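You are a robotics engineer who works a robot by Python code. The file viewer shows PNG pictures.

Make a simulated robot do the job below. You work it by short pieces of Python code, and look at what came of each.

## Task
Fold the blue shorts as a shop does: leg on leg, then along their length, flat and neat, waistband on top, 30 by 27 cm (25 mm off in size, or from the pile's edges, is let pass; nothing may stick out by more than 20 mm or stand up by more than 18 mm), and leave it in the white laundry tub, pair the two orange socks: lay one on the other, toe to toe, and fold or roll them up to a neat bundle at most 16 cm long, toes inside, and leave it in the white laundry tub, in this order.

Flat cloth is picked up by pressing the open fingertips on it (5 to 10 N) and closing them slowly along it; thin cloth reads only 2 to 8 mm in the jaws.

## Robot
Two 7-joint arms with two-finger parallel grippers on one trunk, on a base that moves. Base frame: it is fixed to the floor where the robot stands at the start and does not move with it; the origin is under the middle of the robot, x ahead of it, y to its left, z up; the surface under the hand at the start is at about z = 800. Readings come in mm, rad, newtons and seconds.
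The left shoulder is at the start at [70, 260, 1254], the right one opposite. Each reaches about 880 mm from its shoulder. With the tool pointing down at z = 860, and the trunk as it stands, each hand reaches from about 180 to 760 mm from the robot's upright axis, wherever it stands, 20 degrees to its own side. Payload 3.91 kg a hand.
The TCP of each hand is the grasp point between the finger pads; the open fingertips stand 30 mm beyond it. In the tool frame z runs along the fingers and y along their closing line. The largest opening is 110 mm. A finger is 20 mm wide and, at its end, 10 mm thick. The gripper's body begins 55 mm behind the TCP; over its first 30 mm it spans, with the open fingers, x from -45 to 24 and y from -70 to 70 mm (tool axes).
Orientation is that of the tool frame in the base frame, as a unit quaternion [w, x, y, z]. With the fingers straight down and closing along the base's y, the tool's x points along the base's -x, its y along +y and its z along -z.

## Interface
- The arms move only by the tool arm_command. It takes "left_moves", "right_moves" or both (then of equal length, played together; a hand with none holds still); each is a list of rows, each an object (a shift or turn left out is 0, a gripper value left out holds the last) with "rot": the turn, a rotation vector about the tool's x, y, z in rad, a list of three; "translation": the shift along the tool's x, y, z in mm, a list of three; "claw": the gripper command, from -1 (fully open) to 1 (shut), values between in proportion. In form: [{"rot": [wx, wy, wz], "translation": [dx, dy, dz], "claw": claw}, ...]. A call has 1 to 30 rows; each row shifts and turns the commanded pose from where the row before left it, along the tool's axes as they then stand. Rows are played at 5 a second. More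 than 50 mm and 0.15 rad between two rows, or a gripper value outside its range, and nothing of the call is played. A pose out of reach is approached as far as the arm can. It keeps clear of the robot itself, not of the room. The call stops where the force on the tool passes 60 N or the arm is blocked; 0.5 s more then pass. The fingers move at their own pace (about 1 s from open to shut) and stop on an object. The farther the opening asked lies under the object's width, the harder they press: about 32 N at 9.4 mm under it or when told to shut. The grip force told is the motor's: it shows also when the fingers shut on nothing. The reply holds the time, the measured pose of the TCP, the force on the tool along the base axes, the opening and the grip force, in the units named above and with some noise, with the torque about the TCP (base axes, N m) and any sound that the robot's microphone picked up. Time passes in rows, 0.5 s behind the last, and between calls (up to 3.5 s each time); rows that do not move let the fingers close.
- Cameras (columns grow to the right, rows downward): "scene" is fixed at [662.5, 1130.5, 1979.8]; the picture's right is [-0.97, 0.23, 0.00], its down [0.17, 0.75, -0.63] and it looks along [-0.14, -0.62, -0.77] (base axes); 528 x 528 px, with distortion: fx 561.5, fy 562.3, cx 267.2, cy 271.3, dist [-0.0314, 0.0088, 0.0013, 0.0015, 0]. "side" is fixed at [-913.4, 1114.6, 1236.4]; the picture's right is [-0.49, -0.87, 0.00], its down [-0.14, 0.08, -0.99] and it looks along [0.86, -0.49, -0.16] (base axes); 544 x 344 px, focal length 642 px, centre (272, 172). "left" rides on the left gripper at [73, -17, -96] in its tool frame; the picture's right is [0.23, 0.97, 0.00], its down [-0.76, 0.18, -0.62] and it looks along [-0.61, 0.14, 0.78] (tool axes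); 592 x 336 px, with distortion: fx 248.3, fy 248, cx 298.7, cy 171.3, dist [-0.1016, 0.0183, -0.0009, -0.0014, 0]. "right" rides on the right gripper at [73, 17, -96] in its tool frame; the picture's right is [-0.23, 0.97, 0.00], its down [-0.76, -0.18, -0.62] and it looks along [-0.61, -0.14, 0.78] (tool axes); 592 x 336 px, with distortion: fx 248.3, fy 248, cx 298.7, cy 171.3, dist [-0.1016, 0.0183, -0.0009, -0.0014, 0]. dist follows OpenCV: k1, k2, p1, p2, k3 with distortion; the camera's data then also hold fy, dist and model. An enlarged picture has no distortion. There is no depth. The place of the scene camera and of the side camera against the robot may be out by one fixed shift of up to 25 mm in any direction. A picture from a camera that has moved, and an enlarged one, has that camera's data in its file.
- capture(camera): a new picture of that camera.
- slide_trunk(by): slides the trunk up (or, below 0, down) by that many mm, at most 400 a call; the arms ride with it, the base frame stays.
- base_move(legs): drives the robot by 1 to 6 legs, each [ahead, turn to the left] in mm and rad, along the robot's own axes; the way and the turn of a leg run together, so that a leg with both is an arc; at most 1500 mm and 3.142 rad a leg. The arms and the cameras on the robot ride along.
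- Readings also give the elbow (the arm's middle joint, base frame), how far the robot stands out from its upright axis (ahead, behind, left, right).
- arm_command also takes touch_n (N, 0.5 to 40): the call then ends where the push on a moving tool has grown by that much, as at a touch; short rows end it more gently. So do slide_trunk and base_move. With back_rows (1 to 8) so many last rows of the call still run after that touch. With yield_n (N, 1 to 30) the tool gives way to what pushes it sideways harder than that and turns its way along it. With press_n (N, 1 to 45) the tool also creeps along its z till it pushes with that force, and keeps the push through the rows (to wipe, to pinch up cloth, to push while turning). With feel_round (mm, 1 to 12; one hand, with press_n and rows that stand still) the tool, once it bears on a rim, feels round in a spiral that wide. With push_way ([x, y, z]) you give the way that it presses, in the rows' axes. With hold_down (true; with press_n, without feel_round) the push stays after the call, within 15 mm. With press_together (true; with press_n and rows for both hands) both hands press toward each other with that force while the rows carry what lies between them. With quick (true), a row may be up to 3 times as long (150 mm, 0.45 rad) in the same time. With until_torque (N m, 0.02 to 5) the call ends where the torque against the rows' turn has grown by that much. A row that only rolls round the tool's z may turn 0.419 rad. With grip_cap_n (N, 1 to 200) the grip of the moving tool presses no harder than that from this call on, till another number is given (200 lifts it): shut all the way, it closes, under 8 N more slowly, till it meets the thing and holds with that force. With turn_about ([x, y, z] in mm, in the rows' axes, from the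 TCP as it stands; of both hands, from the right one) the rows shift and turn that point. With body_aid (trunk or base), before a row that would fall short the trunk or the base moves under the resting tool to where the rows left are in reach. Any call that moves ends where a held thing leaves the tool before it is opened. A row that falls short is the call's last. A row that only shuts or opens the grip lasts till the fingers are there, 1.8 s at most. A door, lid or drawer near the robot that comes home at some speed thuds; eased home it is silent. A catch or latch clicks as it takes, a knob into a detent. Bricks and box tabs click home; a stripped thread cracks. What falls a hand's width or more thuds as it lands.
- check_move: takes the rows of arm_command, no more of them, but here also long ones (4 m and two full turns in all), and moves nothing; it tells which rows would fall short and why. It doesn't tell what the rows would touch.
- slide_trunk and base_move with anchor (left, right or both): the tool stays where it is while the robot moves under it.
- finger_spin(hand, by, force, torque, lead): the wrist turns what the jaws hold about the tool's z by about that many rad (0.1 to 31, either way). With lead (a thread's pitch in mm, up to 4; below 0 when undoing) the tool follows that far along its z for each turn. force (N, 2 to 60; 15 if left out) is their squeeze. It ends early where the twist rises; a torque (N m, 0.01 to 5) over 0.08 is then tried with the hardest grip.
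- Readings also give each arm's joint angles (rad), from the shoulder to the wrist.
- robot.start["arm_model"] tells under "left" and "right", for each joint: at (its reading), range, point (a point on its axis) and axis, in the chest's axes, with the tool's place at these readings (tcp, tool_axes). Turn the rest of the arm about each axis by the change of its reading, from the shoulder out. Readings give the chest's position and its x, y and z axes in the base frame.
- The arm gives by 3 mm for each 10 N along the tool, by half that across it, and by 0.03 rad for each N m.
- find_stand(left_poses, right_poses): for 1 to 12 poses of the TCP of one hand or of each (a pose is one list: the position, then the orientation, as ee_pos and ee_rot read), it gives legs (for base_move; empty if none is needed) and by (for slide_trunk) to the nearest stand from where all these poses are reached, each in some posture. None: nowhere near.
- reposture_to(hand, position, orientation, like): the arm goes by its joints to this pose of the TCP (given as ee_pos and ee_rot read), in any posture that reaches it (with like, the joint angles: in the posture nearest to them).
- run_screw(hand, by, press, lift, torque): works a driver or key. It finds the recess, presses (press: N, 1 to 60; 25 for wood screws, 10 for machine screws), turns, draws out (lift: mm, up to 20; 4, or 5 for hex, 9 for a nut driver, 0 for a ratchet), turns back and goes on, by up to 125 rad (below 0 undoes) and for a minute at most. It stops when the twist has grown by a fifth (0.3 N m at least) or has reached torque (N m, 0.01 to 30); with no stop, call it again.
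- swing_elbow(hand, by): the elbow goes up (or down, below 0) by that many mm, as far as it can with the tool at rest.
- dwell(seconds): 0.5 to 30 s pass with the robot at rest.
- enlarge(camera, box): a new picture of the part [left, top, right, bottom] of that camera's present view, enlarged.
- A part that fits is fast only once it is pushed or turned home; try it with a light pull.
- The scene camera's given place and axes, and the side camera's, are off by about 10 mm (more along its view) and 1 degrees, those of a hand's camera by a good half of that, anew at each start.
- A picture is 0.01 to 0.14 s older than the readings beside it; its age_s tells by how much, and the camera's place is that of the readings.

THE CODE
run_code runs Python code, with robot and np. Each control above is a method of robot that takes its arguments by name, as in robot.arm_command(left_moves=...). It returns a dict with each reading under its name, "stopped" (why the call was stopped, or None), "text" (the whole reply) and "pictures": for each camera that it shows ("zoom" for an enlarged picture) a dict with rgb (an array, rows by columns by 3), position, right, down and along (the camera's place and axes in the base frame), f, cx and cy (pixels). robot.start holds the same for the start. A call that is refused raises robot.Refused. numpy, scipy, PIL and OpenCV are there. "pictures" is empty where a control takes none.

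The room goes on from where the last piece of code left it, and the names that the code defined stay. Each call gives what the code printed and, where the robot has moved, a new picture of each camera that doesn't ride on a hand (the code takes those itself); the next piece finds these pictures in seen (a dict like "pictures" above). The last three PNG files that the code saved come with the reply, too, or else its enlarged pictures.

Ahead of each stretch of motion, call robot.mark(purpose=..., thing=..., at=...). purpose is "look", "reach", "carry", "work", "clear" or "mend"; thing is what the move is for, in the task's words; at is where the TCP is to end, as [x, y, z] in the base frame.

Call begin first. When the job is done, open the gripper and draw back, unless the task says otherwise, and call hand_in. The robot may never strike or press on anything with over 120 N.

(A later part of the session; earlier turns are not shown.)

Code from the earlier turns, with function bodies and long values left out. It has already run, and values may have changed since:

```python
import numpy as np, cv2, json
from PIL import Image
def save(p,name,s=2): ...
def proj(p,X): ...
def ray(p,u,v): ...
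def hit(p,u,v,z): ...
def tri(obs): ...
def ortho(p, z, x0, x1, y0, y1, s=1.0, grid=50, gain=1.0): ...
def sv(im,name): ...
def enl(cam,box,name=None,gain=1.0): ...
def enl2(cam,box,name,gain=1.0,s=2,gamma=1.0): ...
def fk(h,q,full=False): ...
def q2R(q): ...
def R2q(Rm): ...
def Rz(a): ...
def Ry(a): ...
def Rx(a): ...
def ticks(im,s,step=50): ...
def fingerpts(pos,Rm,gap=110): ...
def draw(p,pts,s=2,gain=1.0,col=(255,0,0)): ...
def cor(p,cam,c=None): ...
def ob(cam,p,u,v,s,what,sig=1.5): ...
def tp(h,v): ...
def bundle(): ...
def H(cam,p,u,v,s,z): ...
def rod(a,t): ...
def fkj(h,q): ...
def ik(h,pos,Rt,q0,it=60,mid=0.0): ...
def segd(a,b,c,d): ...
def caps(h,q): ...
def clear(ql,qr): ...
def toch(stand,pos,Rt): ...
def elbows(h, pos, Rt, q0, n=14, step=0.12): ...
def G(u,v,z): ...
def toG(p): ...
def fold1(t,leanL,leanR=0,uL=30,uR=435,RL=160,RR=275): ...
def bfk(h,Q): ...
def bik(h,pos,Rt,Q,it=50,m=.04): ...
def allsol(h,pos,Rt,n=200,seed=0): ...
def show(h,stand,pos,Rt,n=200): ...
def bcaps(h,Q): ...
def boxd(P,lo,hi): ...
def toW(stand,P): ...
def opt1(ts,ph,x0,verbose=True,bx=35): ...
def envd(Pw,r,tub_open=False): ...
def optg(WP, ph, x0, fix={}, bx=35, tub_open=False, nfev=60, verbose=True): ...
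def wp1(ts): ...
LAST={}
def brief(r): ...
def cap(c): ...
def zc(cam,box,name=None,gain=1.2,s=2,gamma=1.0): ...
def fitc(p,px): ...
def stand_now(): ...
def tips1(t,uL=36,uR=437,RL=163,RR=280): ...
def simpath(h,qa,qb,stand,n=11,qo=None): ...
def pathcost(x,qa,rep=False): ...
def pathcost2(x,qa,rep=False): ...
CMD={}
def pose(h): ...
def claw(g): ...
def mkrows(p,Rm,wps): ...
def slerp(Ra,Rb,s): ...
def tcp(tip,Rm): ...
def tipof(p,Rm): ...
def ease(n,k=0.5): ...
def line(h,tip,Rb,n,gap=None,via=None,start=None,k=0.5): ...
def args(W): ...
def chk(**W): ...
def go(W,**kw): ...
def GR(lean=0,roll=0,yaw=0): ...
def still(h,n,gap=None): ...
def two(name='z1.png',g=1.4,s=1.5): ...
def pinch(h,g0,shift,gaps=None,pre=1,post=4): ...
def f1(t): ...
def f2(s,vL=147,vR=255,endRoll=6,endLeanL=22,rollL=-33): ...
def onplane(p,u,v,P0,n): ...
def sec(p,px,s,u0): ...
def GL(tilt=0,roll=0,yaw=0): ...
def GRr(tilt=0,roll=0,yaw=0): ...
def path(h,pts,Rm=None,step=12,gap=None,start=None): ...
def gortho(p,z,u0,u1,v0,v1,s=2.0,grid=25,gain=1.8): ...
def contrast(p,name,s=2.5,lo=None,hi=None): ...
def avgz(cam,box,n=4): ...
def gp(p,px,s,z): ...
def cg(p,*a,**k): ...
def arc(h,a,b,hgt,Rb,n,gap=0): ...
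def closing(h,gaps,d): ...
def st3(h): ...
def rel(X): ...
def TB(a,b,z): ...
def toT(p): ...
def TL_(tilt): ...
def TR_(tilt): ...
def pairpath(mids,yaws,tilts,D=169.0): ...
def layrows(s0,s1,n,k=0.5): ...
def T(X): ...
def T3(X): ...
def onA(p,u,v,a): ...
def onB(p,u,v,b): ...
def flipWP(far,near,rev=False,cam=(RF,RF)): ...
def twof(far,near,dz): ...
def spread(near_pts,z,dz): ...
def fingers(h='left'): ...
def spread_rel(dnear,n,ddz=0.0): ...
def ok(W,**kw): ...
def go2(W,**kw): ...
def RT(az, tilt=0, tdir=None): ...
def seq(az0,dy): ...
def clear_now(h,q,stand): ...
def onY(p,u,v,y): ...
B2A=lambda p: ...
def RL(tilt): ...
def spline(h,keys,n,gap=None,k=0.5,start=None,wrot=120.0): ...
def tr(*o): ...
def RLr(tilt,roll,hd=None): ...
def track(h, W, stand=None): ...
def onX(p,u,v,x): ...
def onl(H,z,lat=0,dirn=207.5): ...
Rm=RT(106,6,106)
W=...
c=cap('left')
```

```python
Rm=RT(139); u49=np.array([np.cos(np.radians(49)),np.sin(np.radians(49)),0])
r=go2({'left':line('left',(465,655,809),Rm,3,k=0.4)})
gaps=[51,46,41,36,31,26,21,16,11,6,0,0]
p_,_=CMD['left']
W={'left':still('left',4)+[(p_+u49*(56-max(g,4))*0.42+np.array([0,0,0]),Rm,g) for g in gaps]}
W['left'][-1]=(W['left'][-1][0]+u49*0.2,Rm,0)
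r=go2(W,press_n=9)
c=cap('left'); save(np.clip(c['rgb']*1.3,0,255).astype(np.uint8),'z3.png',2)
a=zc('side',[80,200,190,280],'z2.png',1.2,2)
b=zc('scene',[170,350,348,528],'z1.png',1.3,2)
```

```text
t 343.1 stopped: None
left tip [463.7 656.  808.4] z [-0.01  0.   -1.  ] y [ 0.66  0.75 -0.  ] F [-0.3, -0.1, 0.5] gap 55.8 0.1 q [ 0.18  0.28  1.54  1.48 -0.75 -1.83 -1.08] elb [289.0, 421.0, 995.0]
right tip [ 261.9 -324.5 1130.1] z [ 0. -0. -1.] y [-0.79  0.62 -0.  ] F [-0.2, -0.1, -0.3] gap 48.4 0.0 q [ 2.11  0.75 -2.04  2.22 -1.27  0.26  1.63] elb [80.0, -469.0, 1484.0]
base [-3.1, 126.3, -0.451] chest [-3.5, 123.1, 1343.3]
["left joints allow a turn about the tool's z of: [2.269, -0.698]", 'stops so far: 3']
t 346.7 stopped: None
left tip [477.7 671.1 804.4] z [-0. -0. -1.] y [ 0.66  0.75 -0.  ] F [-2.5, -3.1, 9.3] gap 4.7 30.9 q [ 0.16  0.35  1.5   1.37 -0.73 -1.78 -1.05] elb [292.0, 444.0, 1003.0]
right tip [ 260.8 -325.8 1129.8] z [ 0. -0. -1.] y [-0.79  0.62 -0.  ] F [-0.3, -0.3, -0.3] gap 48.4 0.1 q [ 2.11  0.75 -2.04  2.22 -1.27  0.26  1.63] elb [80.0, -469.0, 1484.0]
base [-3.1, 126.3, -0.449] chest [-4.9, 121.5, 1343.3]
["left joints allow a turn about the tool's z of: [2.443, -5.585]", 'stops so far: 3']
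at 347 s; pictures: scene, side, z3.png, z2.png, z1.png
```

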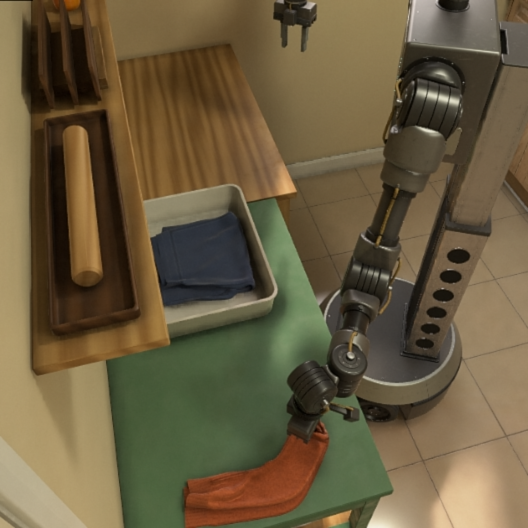

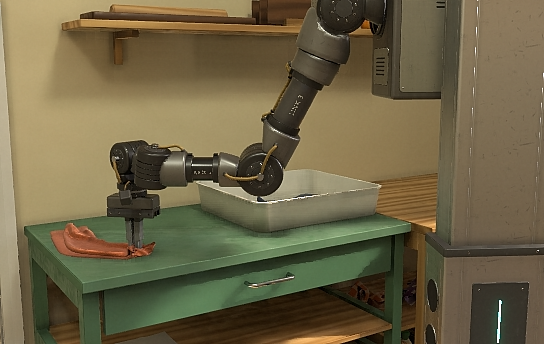

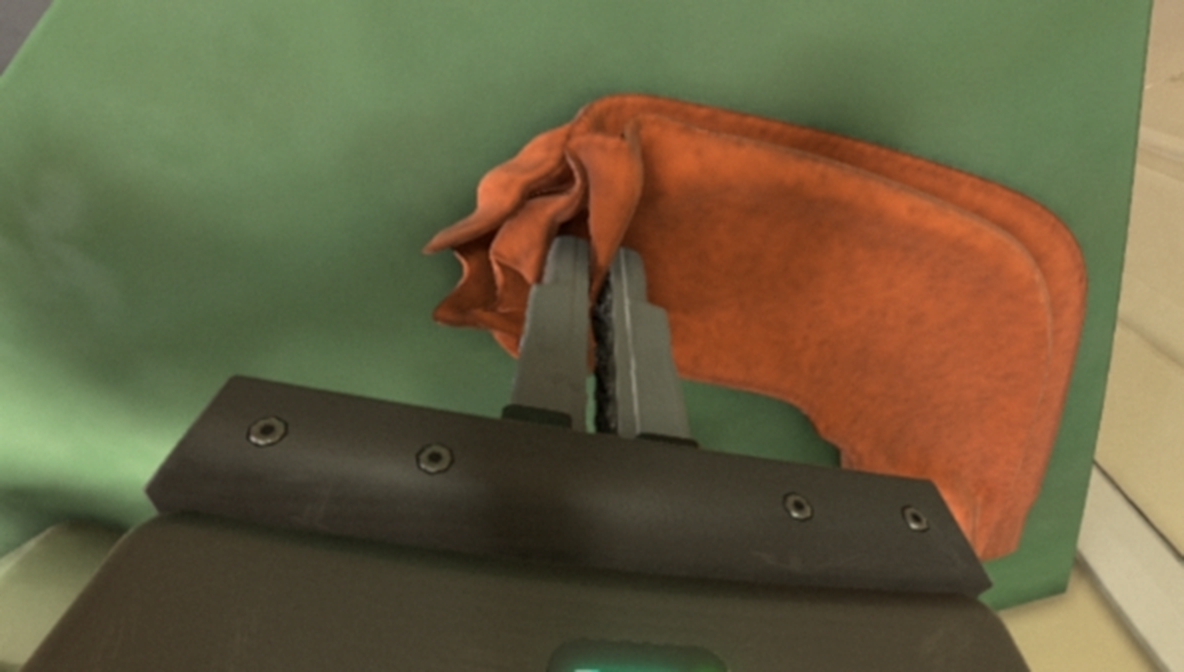

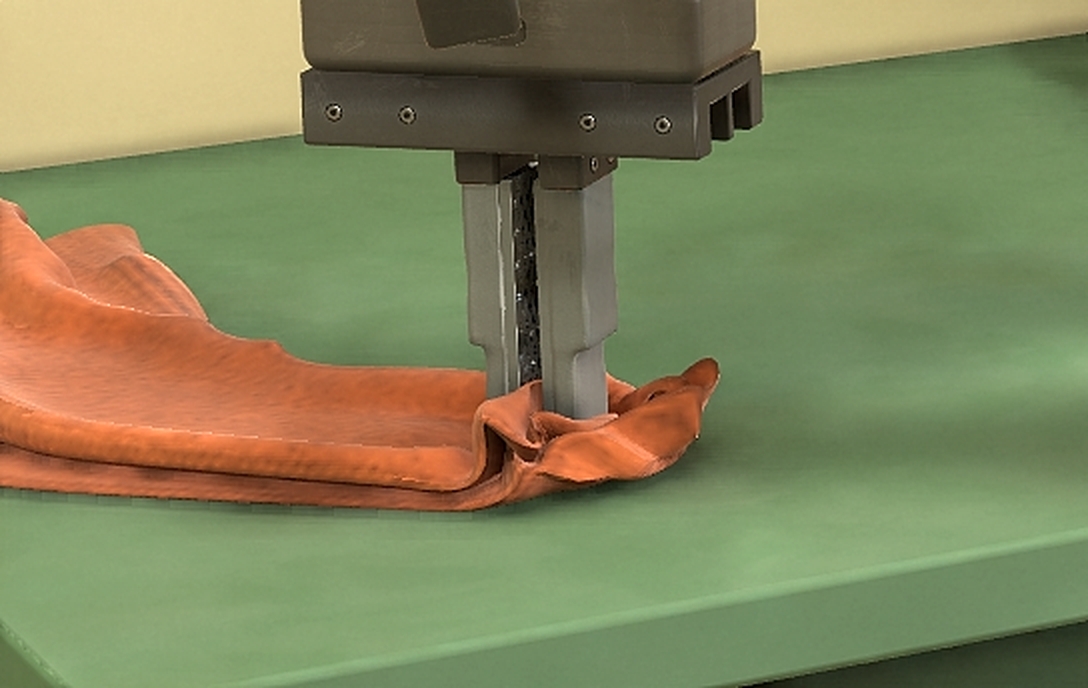

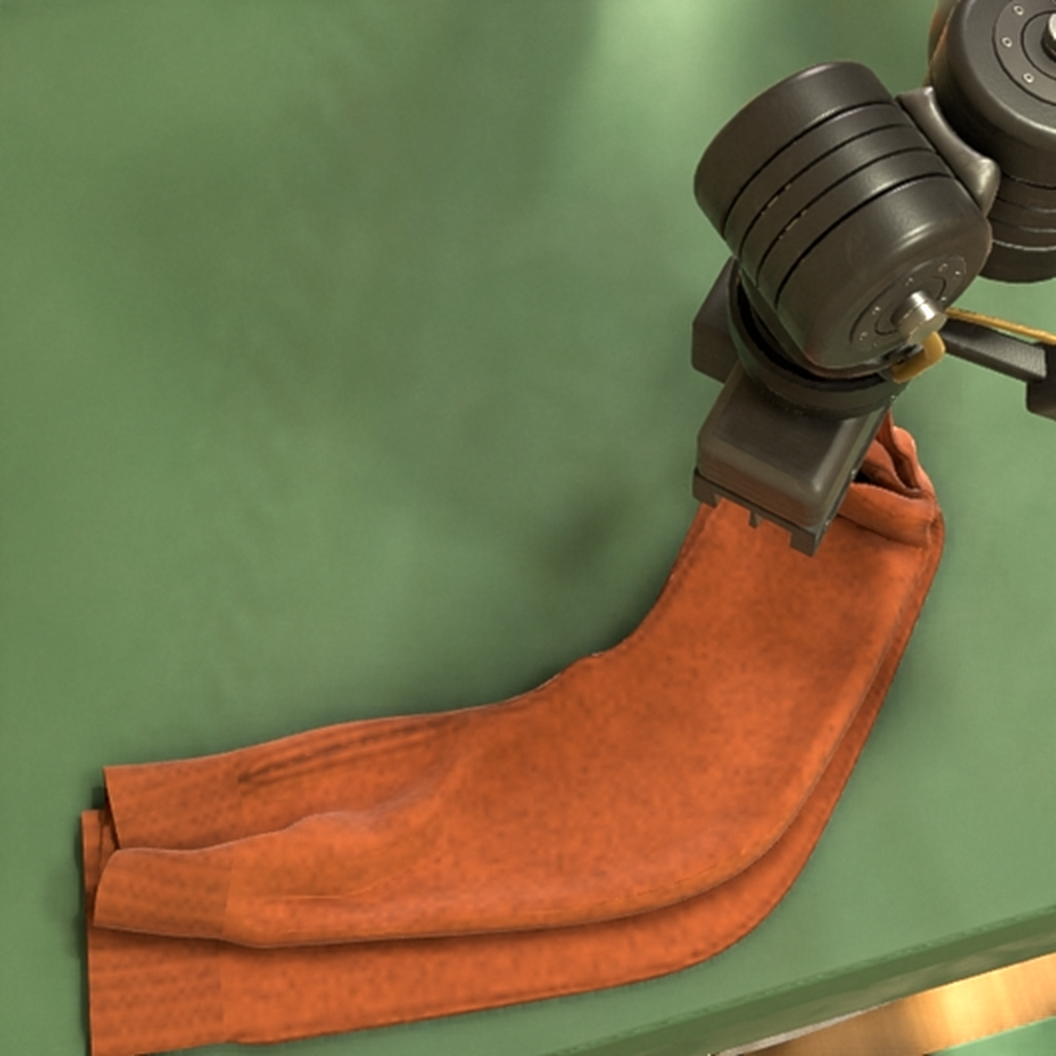

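```python
robot.mark(purpose='work',thing='orange socks: fold the feet over onto the legs',at=[592,753,860])
CMD.clear()
keys=[((481,675,826),RT(138)),((497,692,853),RT(133,2,40)),((530,721,869),RT(124,4,33)),((567,744,858),RT(115,6,25)),((596,755,831),RT(110,7,20))]
W={'left':spline('left',keys,17,k=0.4)}
r=go2(W)
c=cap('left'); save(np.clip(c['rgb']*1.3,0,255).astype(np.uint8),'z3.png',2)
a=zc('side',[30,195,160,277],'z2.png',1.2,2)
b=zc('scene',[170,380,318,528],'z1.png',1.3,2)
```

```text
t 350.9 stopped: None
left tip [596.6 756.6 826.9] z [ 0.12  0.04 -0.99] y [0.93 0.35 0.12] F [-0.4, 0.1, 0.7] gap 4.7 31.0 q [ 0.19  0.76  1.2   0.74 -0.67 -1.36 -1.4 ] elb [347.0, 557.0, 1096.0]
right tip [ 261.4 -324.5 1130.3] z [ 0. -0. -1.] y [-0.79  0.62 -0.  ] F [-0.1, -0.1, 0.0] gap 48.4 0.1 q [ 2.11  0.75 -2.04  2.22 -1.27  0.26  1.63] elb [80.0, -469.0, 1484.0]
base [-3.1, 126.3, -0.449] chest [-3.5, 123.2, 1343.3]
left OFF by 4.4
["left joints allow a turn about the tool's z of: [2.269, -6.283]", 'stops so far: 3']
at 353 s; pictures: scene, side, z3.png, z2.png, z1.png
```

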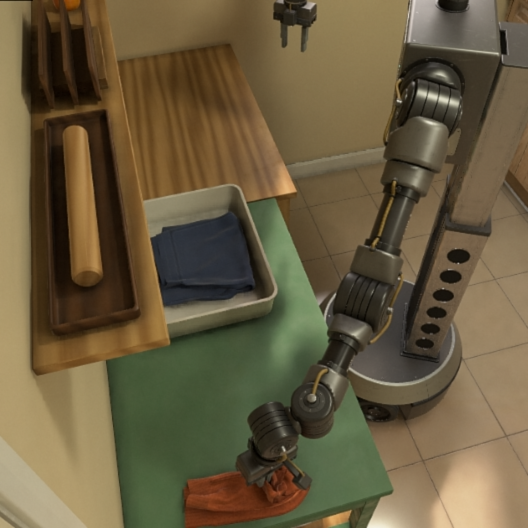

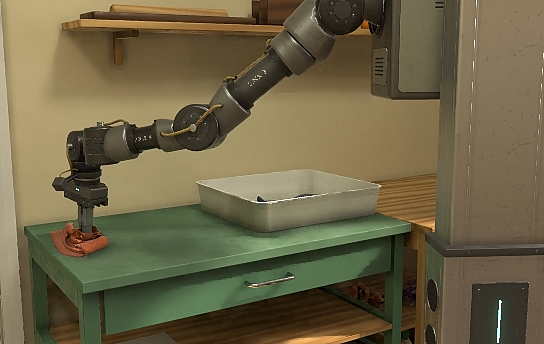

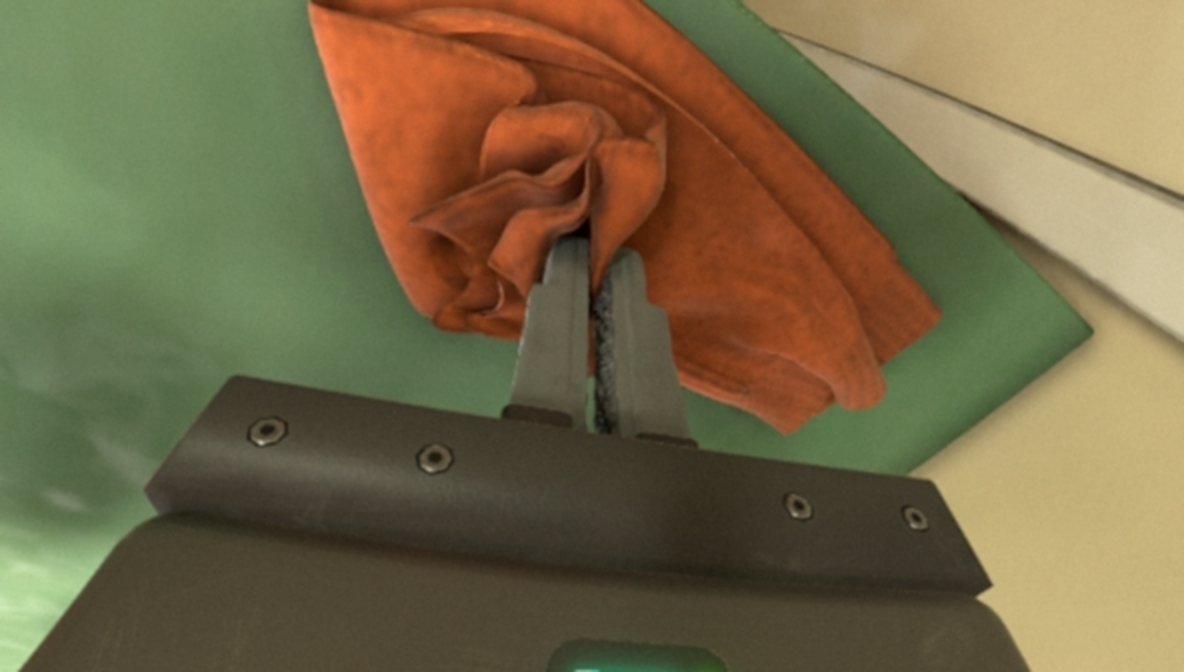

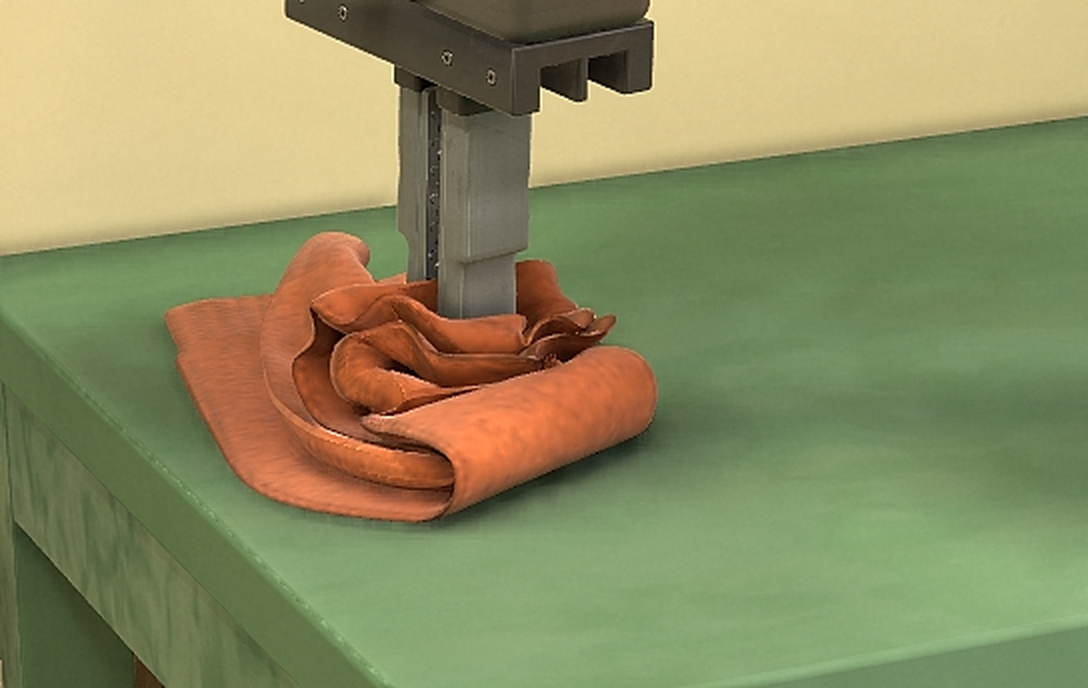

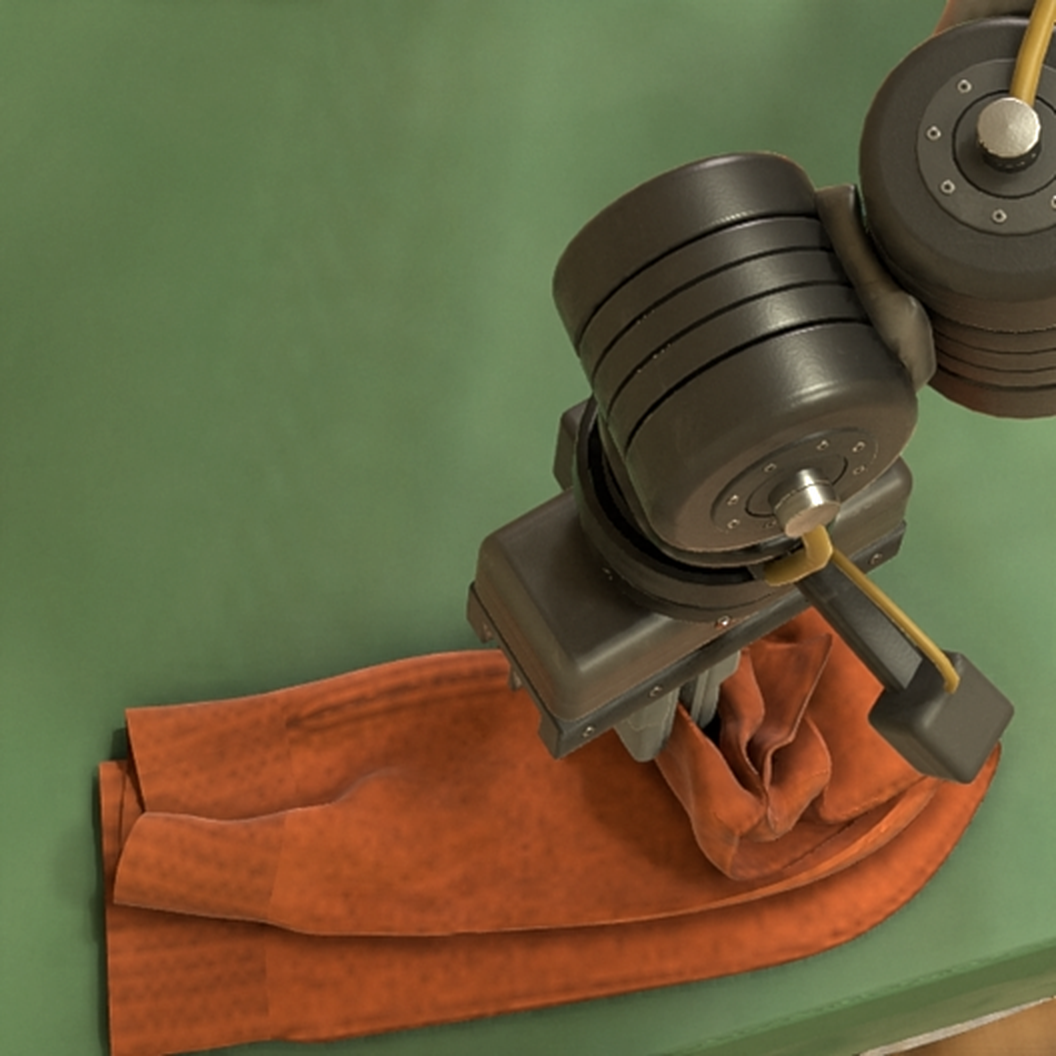

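```python
print('outer',tr((c,312,8),(a,453,470)),hit(b,1000/2,752/2,812))
print('inner',tr((c,425,312),(a,657,390)))
print('toe A',tr((c,413,222),(b,830,637)), 'toe B',tr((c,492,262),(b,745,655)))
```

```text
outer (array([503., 779., 815.]), [0.7, 0.7]) [501.11016206 781.45623014 812.        ]
inner (array([560., 707., 813.]), [0.4, 0.4])
toe A (array([543., 744., 827.]), [1.1, 1.1]) toe B (array([568., 744., 828.]), [0.6, 0.6])
at 353 s; pictures: none, as the robot has not moved
```

```python
robot.mark(purpose='clear',thing='orange socks: let go of the toes',at=[620,762,925])
CMD.clear()
Rm=pose('left')[1]
S=[((597,757,827),12,7),((599,757.5,828),20,7),((604,759,829),24,8),((610,761,831),24,10),((616,763,836),24,12),((621,764,848),26,13),((624,764,866),28,14),((626,764,885),30,14),((627,764,896),30,14)]
W={'left':[(tcp(t,RT(110,tl,20)),RT(110,tl,20),g) for t,g,tl in S]}
r=go2(W)
c=cap('left'); save(np.clip(c['rgb']*1.3,0,255).astype(np.uint8),'z3.png',2)
a=zc('side',[30,195,160,277],'z2.png',1.2,2)
b=zc('scene',[170,380,318,528],'z1.png',1.3,2)
```

```text
t 354.9 stopped: None
left tip [627.4 763.6 896.1] z [ 0.23  0.08 -0.97] y [0.91 0.33 0.24] F [-0.1, 0.1, 0.6] gap 30.8 0.1 q [ 0.26  0.76  1.29  0.91 -0.8  -1.47 -1.35] elb [359.0, 550.0, 1099.0]
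right tip [ 261.4 -324.5 1130.3] z [ 0. -0. -1.] y [-0.79  0.62 -0.  ] F [0.0, 0.3, -0.1] gap 48.4 0.1 q [ 2.11  0.75 -2.04  2.22 -1.27  0.26  1.63] elb [80.0, -469.0, 1484.0]
base [-3.1, 126.3, -0.449] chest [-3.4, 123.2, 1343.3]
["left joints allow a turn about the tool's z of: [3.142, -6.283]", 'stops so far: 3']
at 355 s; pictures: scene, side, z3.png, z2.png, z1.png
```

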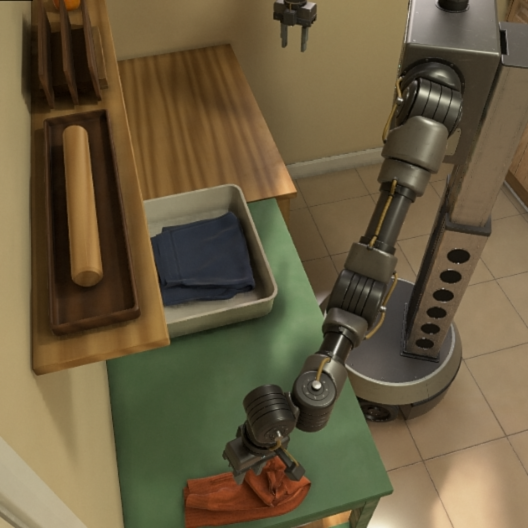

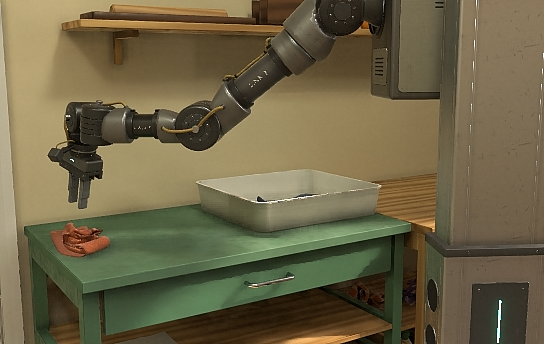

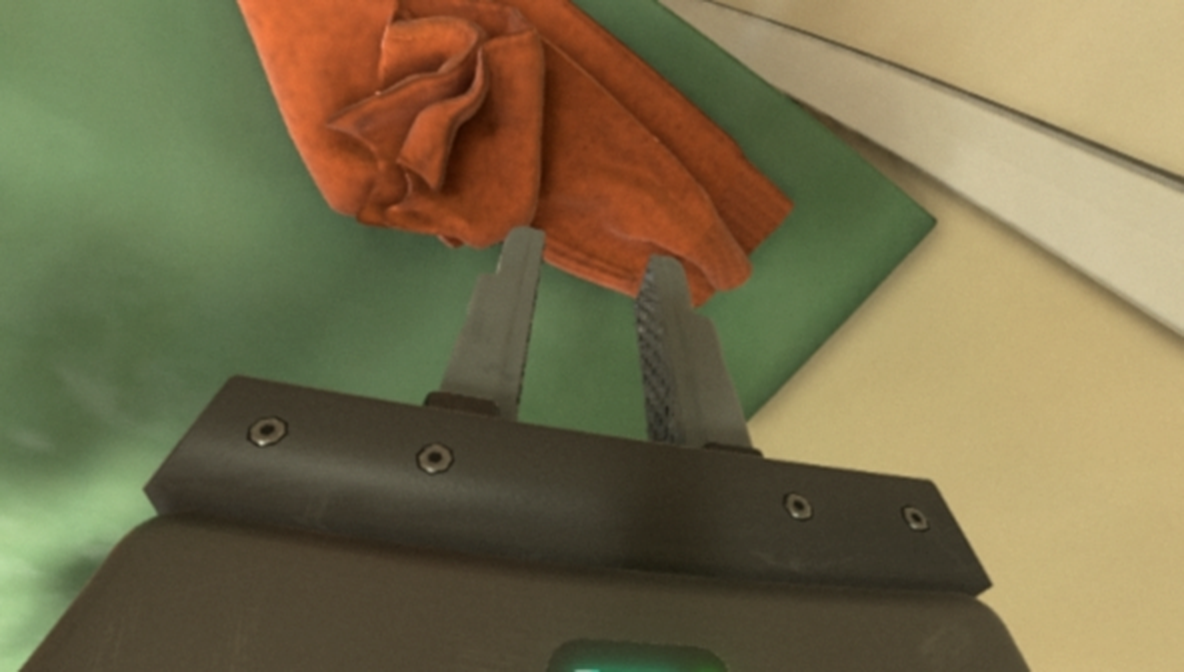

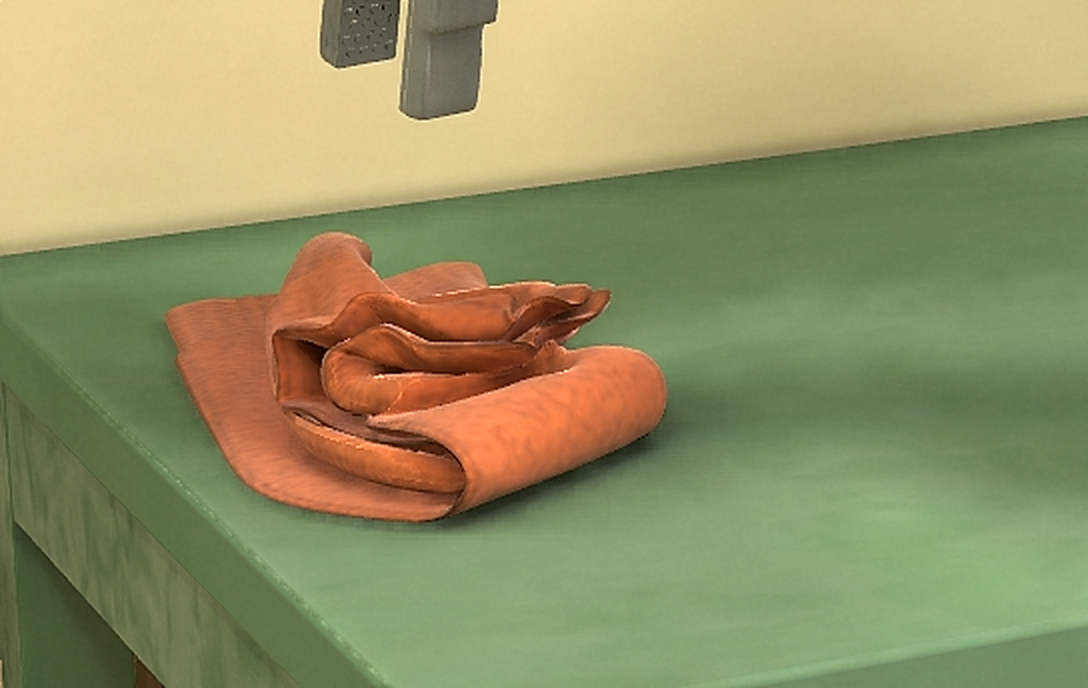

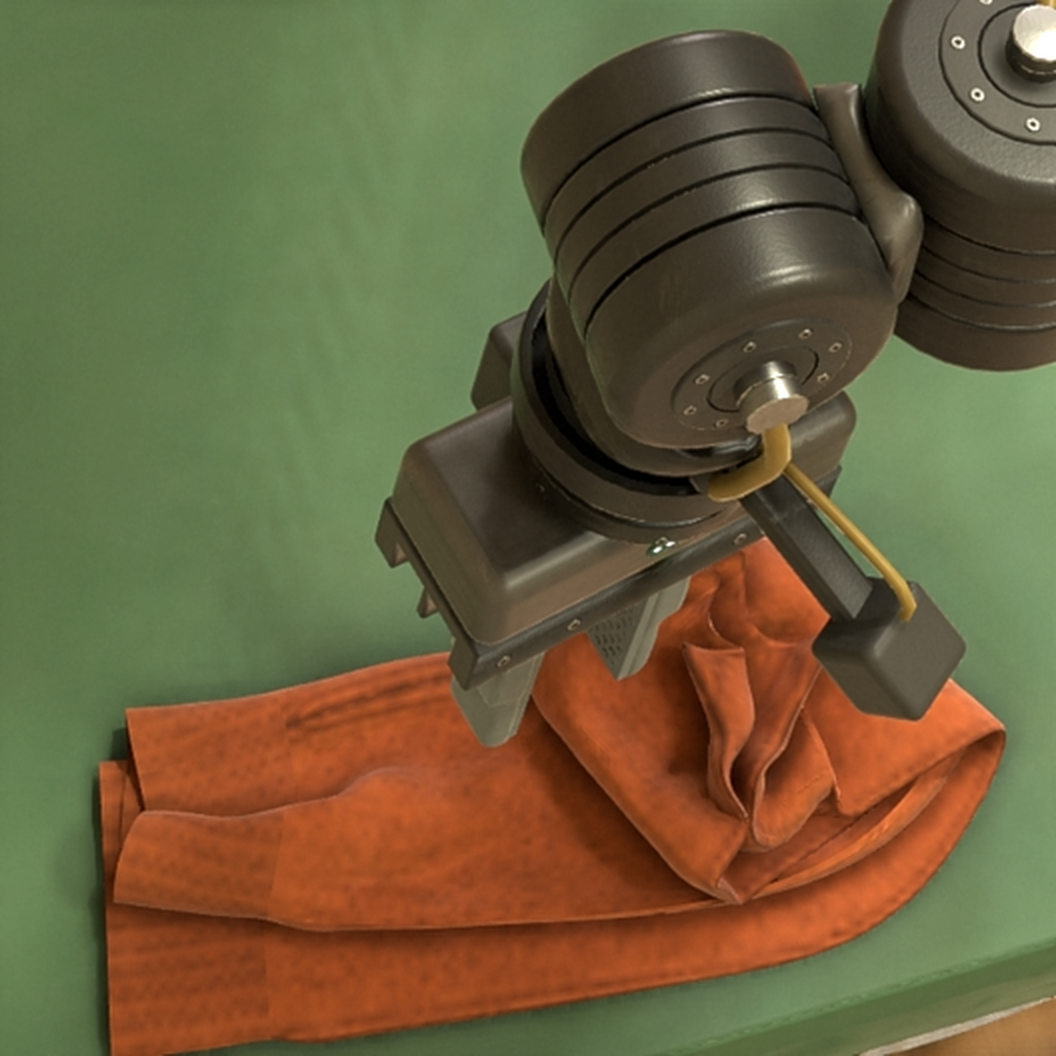

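```python
print('apex outer',tr((c,540,35),(b,735,900),(a,275,335)))
print('apex inner',tr((c,533,212),(b,535,695)))
print('toe A outer',tr((c,328,125),(b,812,645)),'toe B outer',tr((c,398,160),(b,745,650)))
print('toe inner',tr((c,360,218),(a,608,292)), hit(c,360/2,218/2,830),hit(c,388/2,212/2,835))
print('fold1 inner',hit(c,335/2,208/2,815))
print('B cuff ridge',tr((c,750,275),(b,130,850),(a,330,236)),'B cuff inner',hit(b,127/2,710/2,815),'A',hit(b,101/2,762/2,805),hit(c,792/2,205/2,805))
im=ortho(b,820,480,790,660,850,3.0,20,1.3); Image.fromarray(im).save('z1.png')
im=ortho(c,825,480,790,660,850,3.0,20,1.3); Image.fromarray(im).save('z2.png')
```

```text
apex outer (array([590., 808., 836.]), [4.4, 5.0, 2.9])
apex inner (array([629., 742., 821.]), [2.6, 2.6])
toe A outer (array([542., 726., 774.]), [1.1, 1.1]) toe B outer (array([569., 749., 843.]), [1.1, 1.1])
toe inner (array([564., 720., 842.]), [2.1, 2.1]) [565.03299781 716.42893317 830.        ] [573.20257847 725.75595072 835.        ]
fold1 inner [555.50727082 708.66392439 815.        ]
B cuff ridge (array([748., 759., 824.]), [6.4, 2.2, 4.3]) B cuff inner [744.28093635 714.84994132 815.        ] A [754.3202952  724.36105853 805.        ] [758.4227413  805.85439588 805.        ]
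at 355 s; pictures: z1.png, z2.png
```

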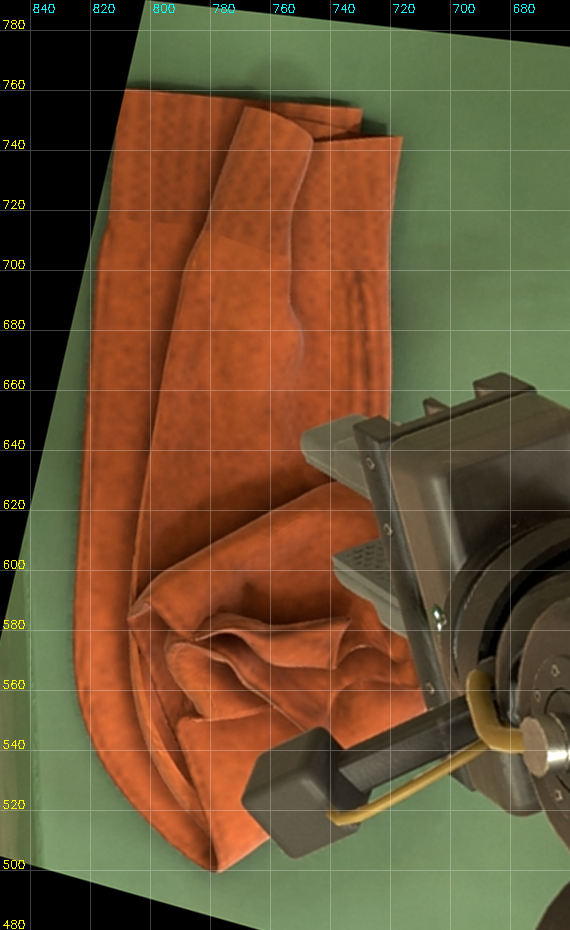

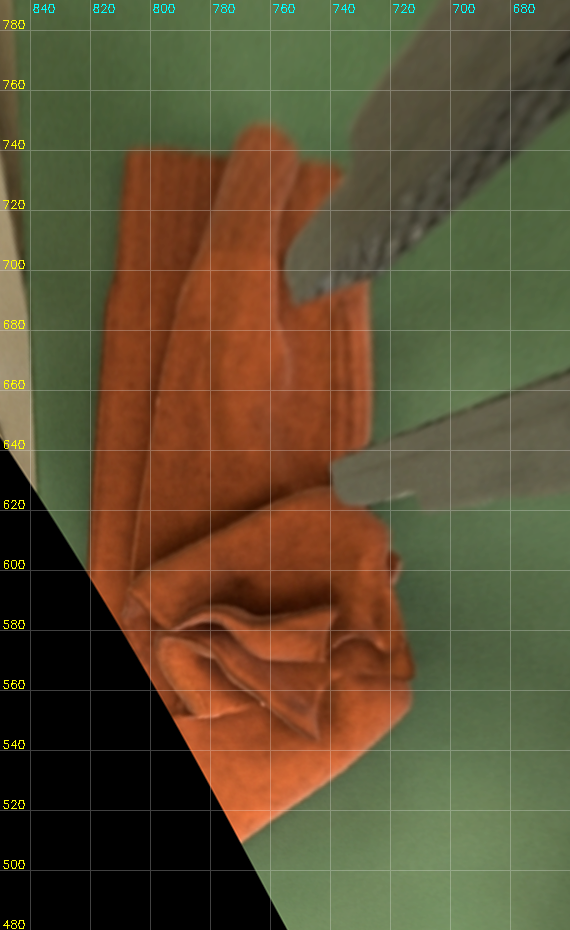

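```python
st=list(stand_now())
def nsol(h,stand,tip,Rm,n=120):
    Q,pts=allsol(h,*toch(stand,tcp(tip,Rm),Rm),n); return Q,pts
for dz in (0,-60,-100,-140,-180,-220):
    s2=list(st); s2[3]+=dz; row=[]
    for tl in (0,10,15,20,25,30):
        Q,pts=nsol('left',s2,(722,763,801),RT(88,tl,88))
        row.append((tl,len(Q),round(float(Q[:,3].max()),2) if len(Q) else None))
    print(dz,row)
print([ (np.round(j['range'],2).tolist()) for j in robot.start['arm_model']['left']['joints']] if isinstance(robot.start['arm_model']['left'],dict) and 'joints' in robot.start['arm_model']['left'] else list(robot.start['arm_model']['left'].keys()))
```

```text
0 [(0, 0, None), (10, 0, None), (15, 0, None), (20, 0, None), (25, 0, None), (30, 0, None)]
-60 [(0, 0, None), (10, 0, None), (15, 0, None), (20, 0, None), (25, 0, None), (30, 0, None)]
-100 [(0, 0, None), (10, 0, None), (15, 0, None), (20, 0, None), (25, 56, 0.3), (30, 58, 0.46)]
-140 [(0, 0, None), (10, 0, None), (15, 0, None), (20, 53, 0.46), (25, 79, 0.59), (30, 80, 0.67)]
-180 [(0, 0, None), (10, 0, None), (15, 49, 0.48), (20, 78, 0.63), (25, 79, 0.72), (30, 84, 0.79)]
-220 [(0, 0, None), (10, 47, 0.42), (15, 73, 0.61), (20, 74, 0.72), (25, 77, 0.81), (30, 83, 0.88)]
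['at', 'range', 'point', 'axis', 'slides', 'tcp', 'tool_axes']
at 355 s; pictures: none, as the robot has not moved
```

```python
print(np.round(robot.start['arm_model']['left']['range'],2).tolist())
p_,R_=pose('left'); show('left',st,p_,R_)
def trk(h,W,stand,q):
    out=[]
    for p_,R_,_ in W:
        Q,e,pts=bik(h,*toch(stand,p_,R_),q[None].copy()); q=Q[0]; out.append((q,float(np.ravel(e)[0]),Rz(stand[2])@pts[0,3]+[stand[0],stand[1],stand[3]]))
    return out
s2=list(st); s2[3]-=190
Rc=RT(88,18,88)
print('cuffs'); show('left',s2,tcp((722,763,801),Rc),Rc)
print('fold end'); show('left',s2,tcp((550,748,852),RT(105)),RT(105))
print('stroke end'); show('left',s2,tcp((490,735,852),RT(105)),RT(105))
```

```text
[[-1.15, 2.97], [-0.4, 2.57], [-2.57, 2.57], [0.03, 2.51], [-1.47, 1.47], [-2.01, 2.01], [-3.0, 3.0]]
   left [ 0.34  0.66  1.23  1.05 -0.05 -1.55 -2.05] elbow [ 374.  512. 1081.]
   left [ 0.29  0.7   1.3   0.99 -0.54 -1.52 -1.61] elbow [ 364.  532. 1088.]
   left [ 0.42  0.67  1.14  0.99  0.53 -1.52 -2.56] elbow [ 395.  504. 1093.]
   left [ 0.22  0.82  1.24  0.83 -0.98 -1.38 -1.13] elbow [ 355.  570. 1115.]
   left [ 0.72  0.76  1.28  0.72  1.15 -1.17  2.96] elbow [ 450.  507. 1159.]
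   left [ 0.09  1.02  0.86  0.67 -1.22 -0.94 -0.66] elbow [ 348.  614. 1167.]
   left [ 0.01  1.18  0.38  0.68 -1.21 -0.47 -0.34] elbow [ 351.  634. 1209.]
   left [ 1.04  0.86  1.79  0.67  1.22 -0.52  2.47] elbow [ 475.  523. 1225.]
   left [-0.03  1.32 -0.09  0.78 -1.07 -0.09 -0.03] elbow [ 355.  646. 1246.]
   left [ 1.31  0.96  2.22  0.8   1.03 -0.03  2.08] elbow [ 479.  539. 1273.]
   left [ 0.12  1.44 -0.59  0.88 -0.87  0.14  0.23] elbow [ 363.  649. 1279.]
   left [ 0.43  1.48 -1.06  0.93 -0.75  0.22  0.36] elbow [ 369.  648. 1294.]
   left [ 0.89  1.49 -1.64  0.96 -0.66  0.26  0.45] elbow [ 374.  647. 1304.]
   left [ 1.32  1.49 -2.17  0.98 -0.58  0.3   0.53] elbow [ 379.  644. 1313.]
cuffs
   left [ 0.72  0.91  0.44  0.6   0.14 -1.51 -2.24] elbow [ 454.  534. 1006.]
   left [ 0.71  0.98  0.44  0.55 -0.35 -1.48 -1.8 ] elbow [ 448.  551. 1020.]
   left [ 0.9   0.89  0.37  0.4   0.59 -1.38 -2.67] elbow [ 480.  514. 1034.]
   left [ 1.05  1.08 -0.05  0.15 -0.68 -1.2  -1.45] elbow [ 470.  554. 1091.]
   left [1.52 0.97 2.53 0.42 0.6  0.85 1.59] elbow [ 488.  535. 1118.]
fold end
   left [ 0.92  1.7  -1.12  1.1  -1.43  0.16  0.14] elbow [ 328.  673. 1177.]
   left [1.69 0.89 1.67 1.11 1.43 0.16 1.85] elbow [ 499.  519. 1177.]
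   left [ 0.43  1.77 -0.86  1.18 -1.24  0.32  0.25] elbow [ 332.  668. 1208.]
   left [-1.11  2.24 -1.28  1.25  1.01  0.46  1.6 ] elbow [ 482.  530. 1239.]
   left [-0.03  1.91 -0.82  1.3  -0.82  0.54  0.51] elbow [ 350.  646. 1259.]
   left [2.29 0.94 1.99 1.34 0.6  0.6  1.35] elbow [ 454.  549. 1277.]
   left [ 2.93  1.14  2.27  1.35 -0.52  0.61  0.68] elbow [ 368.  626. 1282.]
   left [-0.74  2.18 -1.1   1.36  0.42  0.63  1.24] elbow [ 440.  560. 1287.]
   left [-0.37  2.07 -0.94  1.38 -0.24  0.65  0.85] elbow [ 388.  606. 1294.]
stroke end
   left [ 1.3   1.87 -1.47  1.43 -1.43  0.1   0.28] elbow [ 260.  696. 1179.]
   left [1.69 0.84 1.64 1.43 1.43 0.1  1.57] elbow [ 508.  502. 1179.]
   left [ 0.85  1.91 -1.28  1.49 -1.18  0.25  0.37] elbow [ 269.  688. 1225.]
   left [-1.11  2.29 -1.38  1.52  1.04  0.32  1.41] elbow [ 488.  515. 1248.]
   left [ 0.24  2.02 -1.14  1.57 -0.69  0.43  0.59] elbow [ 305.  655. 1291.]
   left [2.31 0.89 1.85 1.57 0.67 0.44 1.25] elbow [ 455.  538. 1293.]
   left [-0.72  2.24 -1.26  1.59  0.53  0.47  1.18] elbow [ 439.  549. 1306.]
   left [-0.19  2.13 -1.15  1.61 -0.19  0.51  0.84] elbow [ 358.  611. 1324.]
   left [ 2.93  1.01  1.99  1.61 -0.16  0.51  0.85] elbow [ 361.  608. 1325.]
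at 355 s; pictures: none, as the robot has not moved
```

```python
s2=list(st); s2[3]-=200
q=np.array(LAST['left_joint angles']); p_,R_=pose('left')
for dz in range(0,-201,-50):
    s3=list(st); s3[3]+=dz
    (q,e,el),=trk('left',[(p_,R_,None)],s3,q); print(dz,np.round(q,2),round(e,2),np.round(el),clear_now('left',q,s3)[0][:15].min())
def RT2(az,side,fwd):
    # lean sideways (toward the camera side) and forward (along az-90)
    Rm=RT(az,side,az); f=az-90
    return Rz(f)@Ry(-fwd)@Rz(-f)@Rm
Rc=RT2(88,16,1.5)
W1=spline('left',[((690,763,862),RT2(96,10,8)),((722,763,832),Rc),((722,763,801),Rc)],12,start=(p_,R_))
W2=spline('left',[((700,763,830),RT2(90,13,6)),((672,764,868),RT2(94,8,14)),((625,762,890),RT2(99,3,22)),((580,754,880),RT2(103,0,28)),((552,748,858),RT2(105,0,30)),((495,733,852),RT2(105,0,30))],14,start=(tcp((704,763,803),Rc),Rc))
for W in (W1,W2):
    o=trk('left',W,s2,q)
    for (q,e,el),w in list(zip(o,W))[1::2]: print(np.round(tipof(w[0],w[1])),np.round(q,2),round(e,2),np.round(el),clear_now('left',q,s2)[0][:14].min())
```

```text
0 [ 0.26  0.76  1.29  0.91 -0.8  -1.47 -1.35] 0.0 [ 359.  550. 1100.] 178.0
-50 [ 0.36  0.76  1.37  1.01 -0.9  -1.65 -1.33] 0.0 [ 379.  543. 1059.] 178.0
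-100 [ 0.48  0.78  1.42  1.09 -0.97 -1.83 -1.34] 0.0 [ 403.  536. 1027.] 178.0
-150 [ 0.58  0.79  1.38  1.19 -0.82 -1.97 -1.49] 0.0 [422. 529. 991.] 178.0
-200 [ 0.48  0.82  1.1   1.31 -0.   -1.97 -2.05] 13.21 [409. 543. 940.] 184.0
[644. 763. 889.] [ 0.5   0.84  1.03  1.24 -0.   -1.97 -2.06] 2.08 [414. 545. 948.] 172.0
[667. 763. 877.] [ 0.53  0.87  0.94  1.14 -0.03 -1.9  -2.06] 0.0 [421. 546. 958.] 169.0
[691. 763. 862.] [ 0.58  0.9   0.8   1.   -0.07 -1.8  -2.06] 0.0 [429. 547. 972.] 159.0
[716. 763. 843.] [ 0.68  0.94  0.59  0.78 -0.11 -1.68 -2.06] 0.0 [444. 548. 997.] 120.0
[722. 763. 822.] [ 0.7   0.95  0.52  0.68 -0.11 -1.6  -2.06] 0.0 [ 448.  546. 1001.] 110.0
[722. 763. 801.] [ 0.69  0.94  0.53  0.64 -0.1  -1.55 -2.05] 0.0 [447. 544. 998.] 111.0
[700. 763. 829.] [ 0.56  0.89  0.76  0.91 -0.13 -1.7  -2.07] 0.0 [428. 546. 967.] 146.0
[681. 764. 860.] [ 0.53  0.84  0.95  1.12 -0.13 -1.81 -2.12] 0.0 [420. 540. 951.] 185.0
[644. 763. 885.] [ 0.5   0.77  1.16  1.35 -0.12 -1.92 -2.18] 0.0 [414. 527. 929.] 192.0
[598. 758. 886.] [ 0.46  0.67  1.32  1.58 -0.   -1.97 -2.34] 5.25 [401. 505. 898.] 245.0
[559. 750. 862.] [ 0.44  0.56  1.46  1.74 -0.   -1.97 -2.41] 3.72 [389. 476. 870.] 301.0
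[524. 741. 853.] [ 0.42  0.49  1.54  1.86  0.   -1.97 -2.47] 12.31 [378. 457. 852.] 338.0
[495. 733. 852.] [ 0.41  0.44  1.6   1.95  0.   -1.97 -2.53] 22.64 [371. 443. 842.] 364.0
at 355 s; pictures: none, as the robot has not moved
```

```python
robot.mark(purpose='reach',thing='cuffs of both orange socks',at=[721,755,835])
Rc=RT2(88,16,1.5)
W={'left':spline('left',[((668,763,965),RT2(98,9,9)),((720,763,1038),Rc)],9,gap=40,k=0.5)}
Q=track('left',W['left']); print(np.round(Q[-1],2),clear_now('left',Q[-1],stand_now())[0].min())
assert clear_now('left',Q[-1],stand_now())[0].min()>25
r=go2(W)
assert not r['stopped']
r=brief(robot.slide_trunk(by=-200)); CMD.clear()
c=cap('left'); save(np.clip(c['rgb']*1.3,0,255).astype(np.uint8),'z3.png',2)
a=zc('side',[30,195,160,277],'z2.png',1.2,2)
b=zc('scene',[160,390,298,528],'z1.png',1.3,2)
print(fingers())
```

```text
[ 0.77  1.03  0.5   0.58 -0.63 -1.57 -1.6 ] -1.0
Traceback (most recent call last):
  File "code178", line 6, in <module>
    assert clear_now('left',Q[-1],stand_now())[0].min()>25
           ^^^^^^^^^^^^^^^^^^^^^^^^^^^^^^^^^^^^^^^^^^^^^^^
AssertionError
at 355 s; pictures: none, as the robot has not moved
```

```python
d,C=clear_now('left',Q[-1],stand_now()); print(d); print(C[12:])
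for tip,Rm in (((660,763,1000),RT2(98,10,10)),((650,763,1040),RT2(98,10,14)),((680,763,1040),RT2(94,14,12)),((690,763,1060),RT2(92,16,14))):
    W={'left':line('left',tip,Rm,8)}
    Q=track('left',W['left']); print(tip,np.round(Q[-1],2),clear_now('left',Q[-1],stand_now())[0].min(),ok(W))
```

```text
[467. 408. 367. 328. 288. 250. 213. 221. 183. 145. 108.  72.  37.  -1.
  66. 118.  79. 111. 136. 136.]
[[ 635.  703. 1247.]
 [ 712.  703. 1249.]
 [ 714.  719. 1192.]
 [ 674.  725. 1145.]
 [ 758.  722. 1147.]
 [ 717.  797. 1183.]
 [ 718.  747. 1096.]
 [ 719.  758. 1057.]]
(660, 763, 1000) [ 0.45  0.85  1.12  0.98 -0.89 -1.72 -1.38] 63.0 True
(650, 763, 1040) [ 0.53  0.81  1.26  1.14 -0.99 -1.86 -1.42] 60.0 True
(680, 763, 1040) [ 0.51  0.88  1.05  1.02 -0.92 -1.74 -1.4 ] 30.0 True
(690, 763, 1060) [ 0.54  0.88  1.03  1.05 -0.93 -1.73 -1.41] 20.0 True
at 355 s; pictures: scene, side
```

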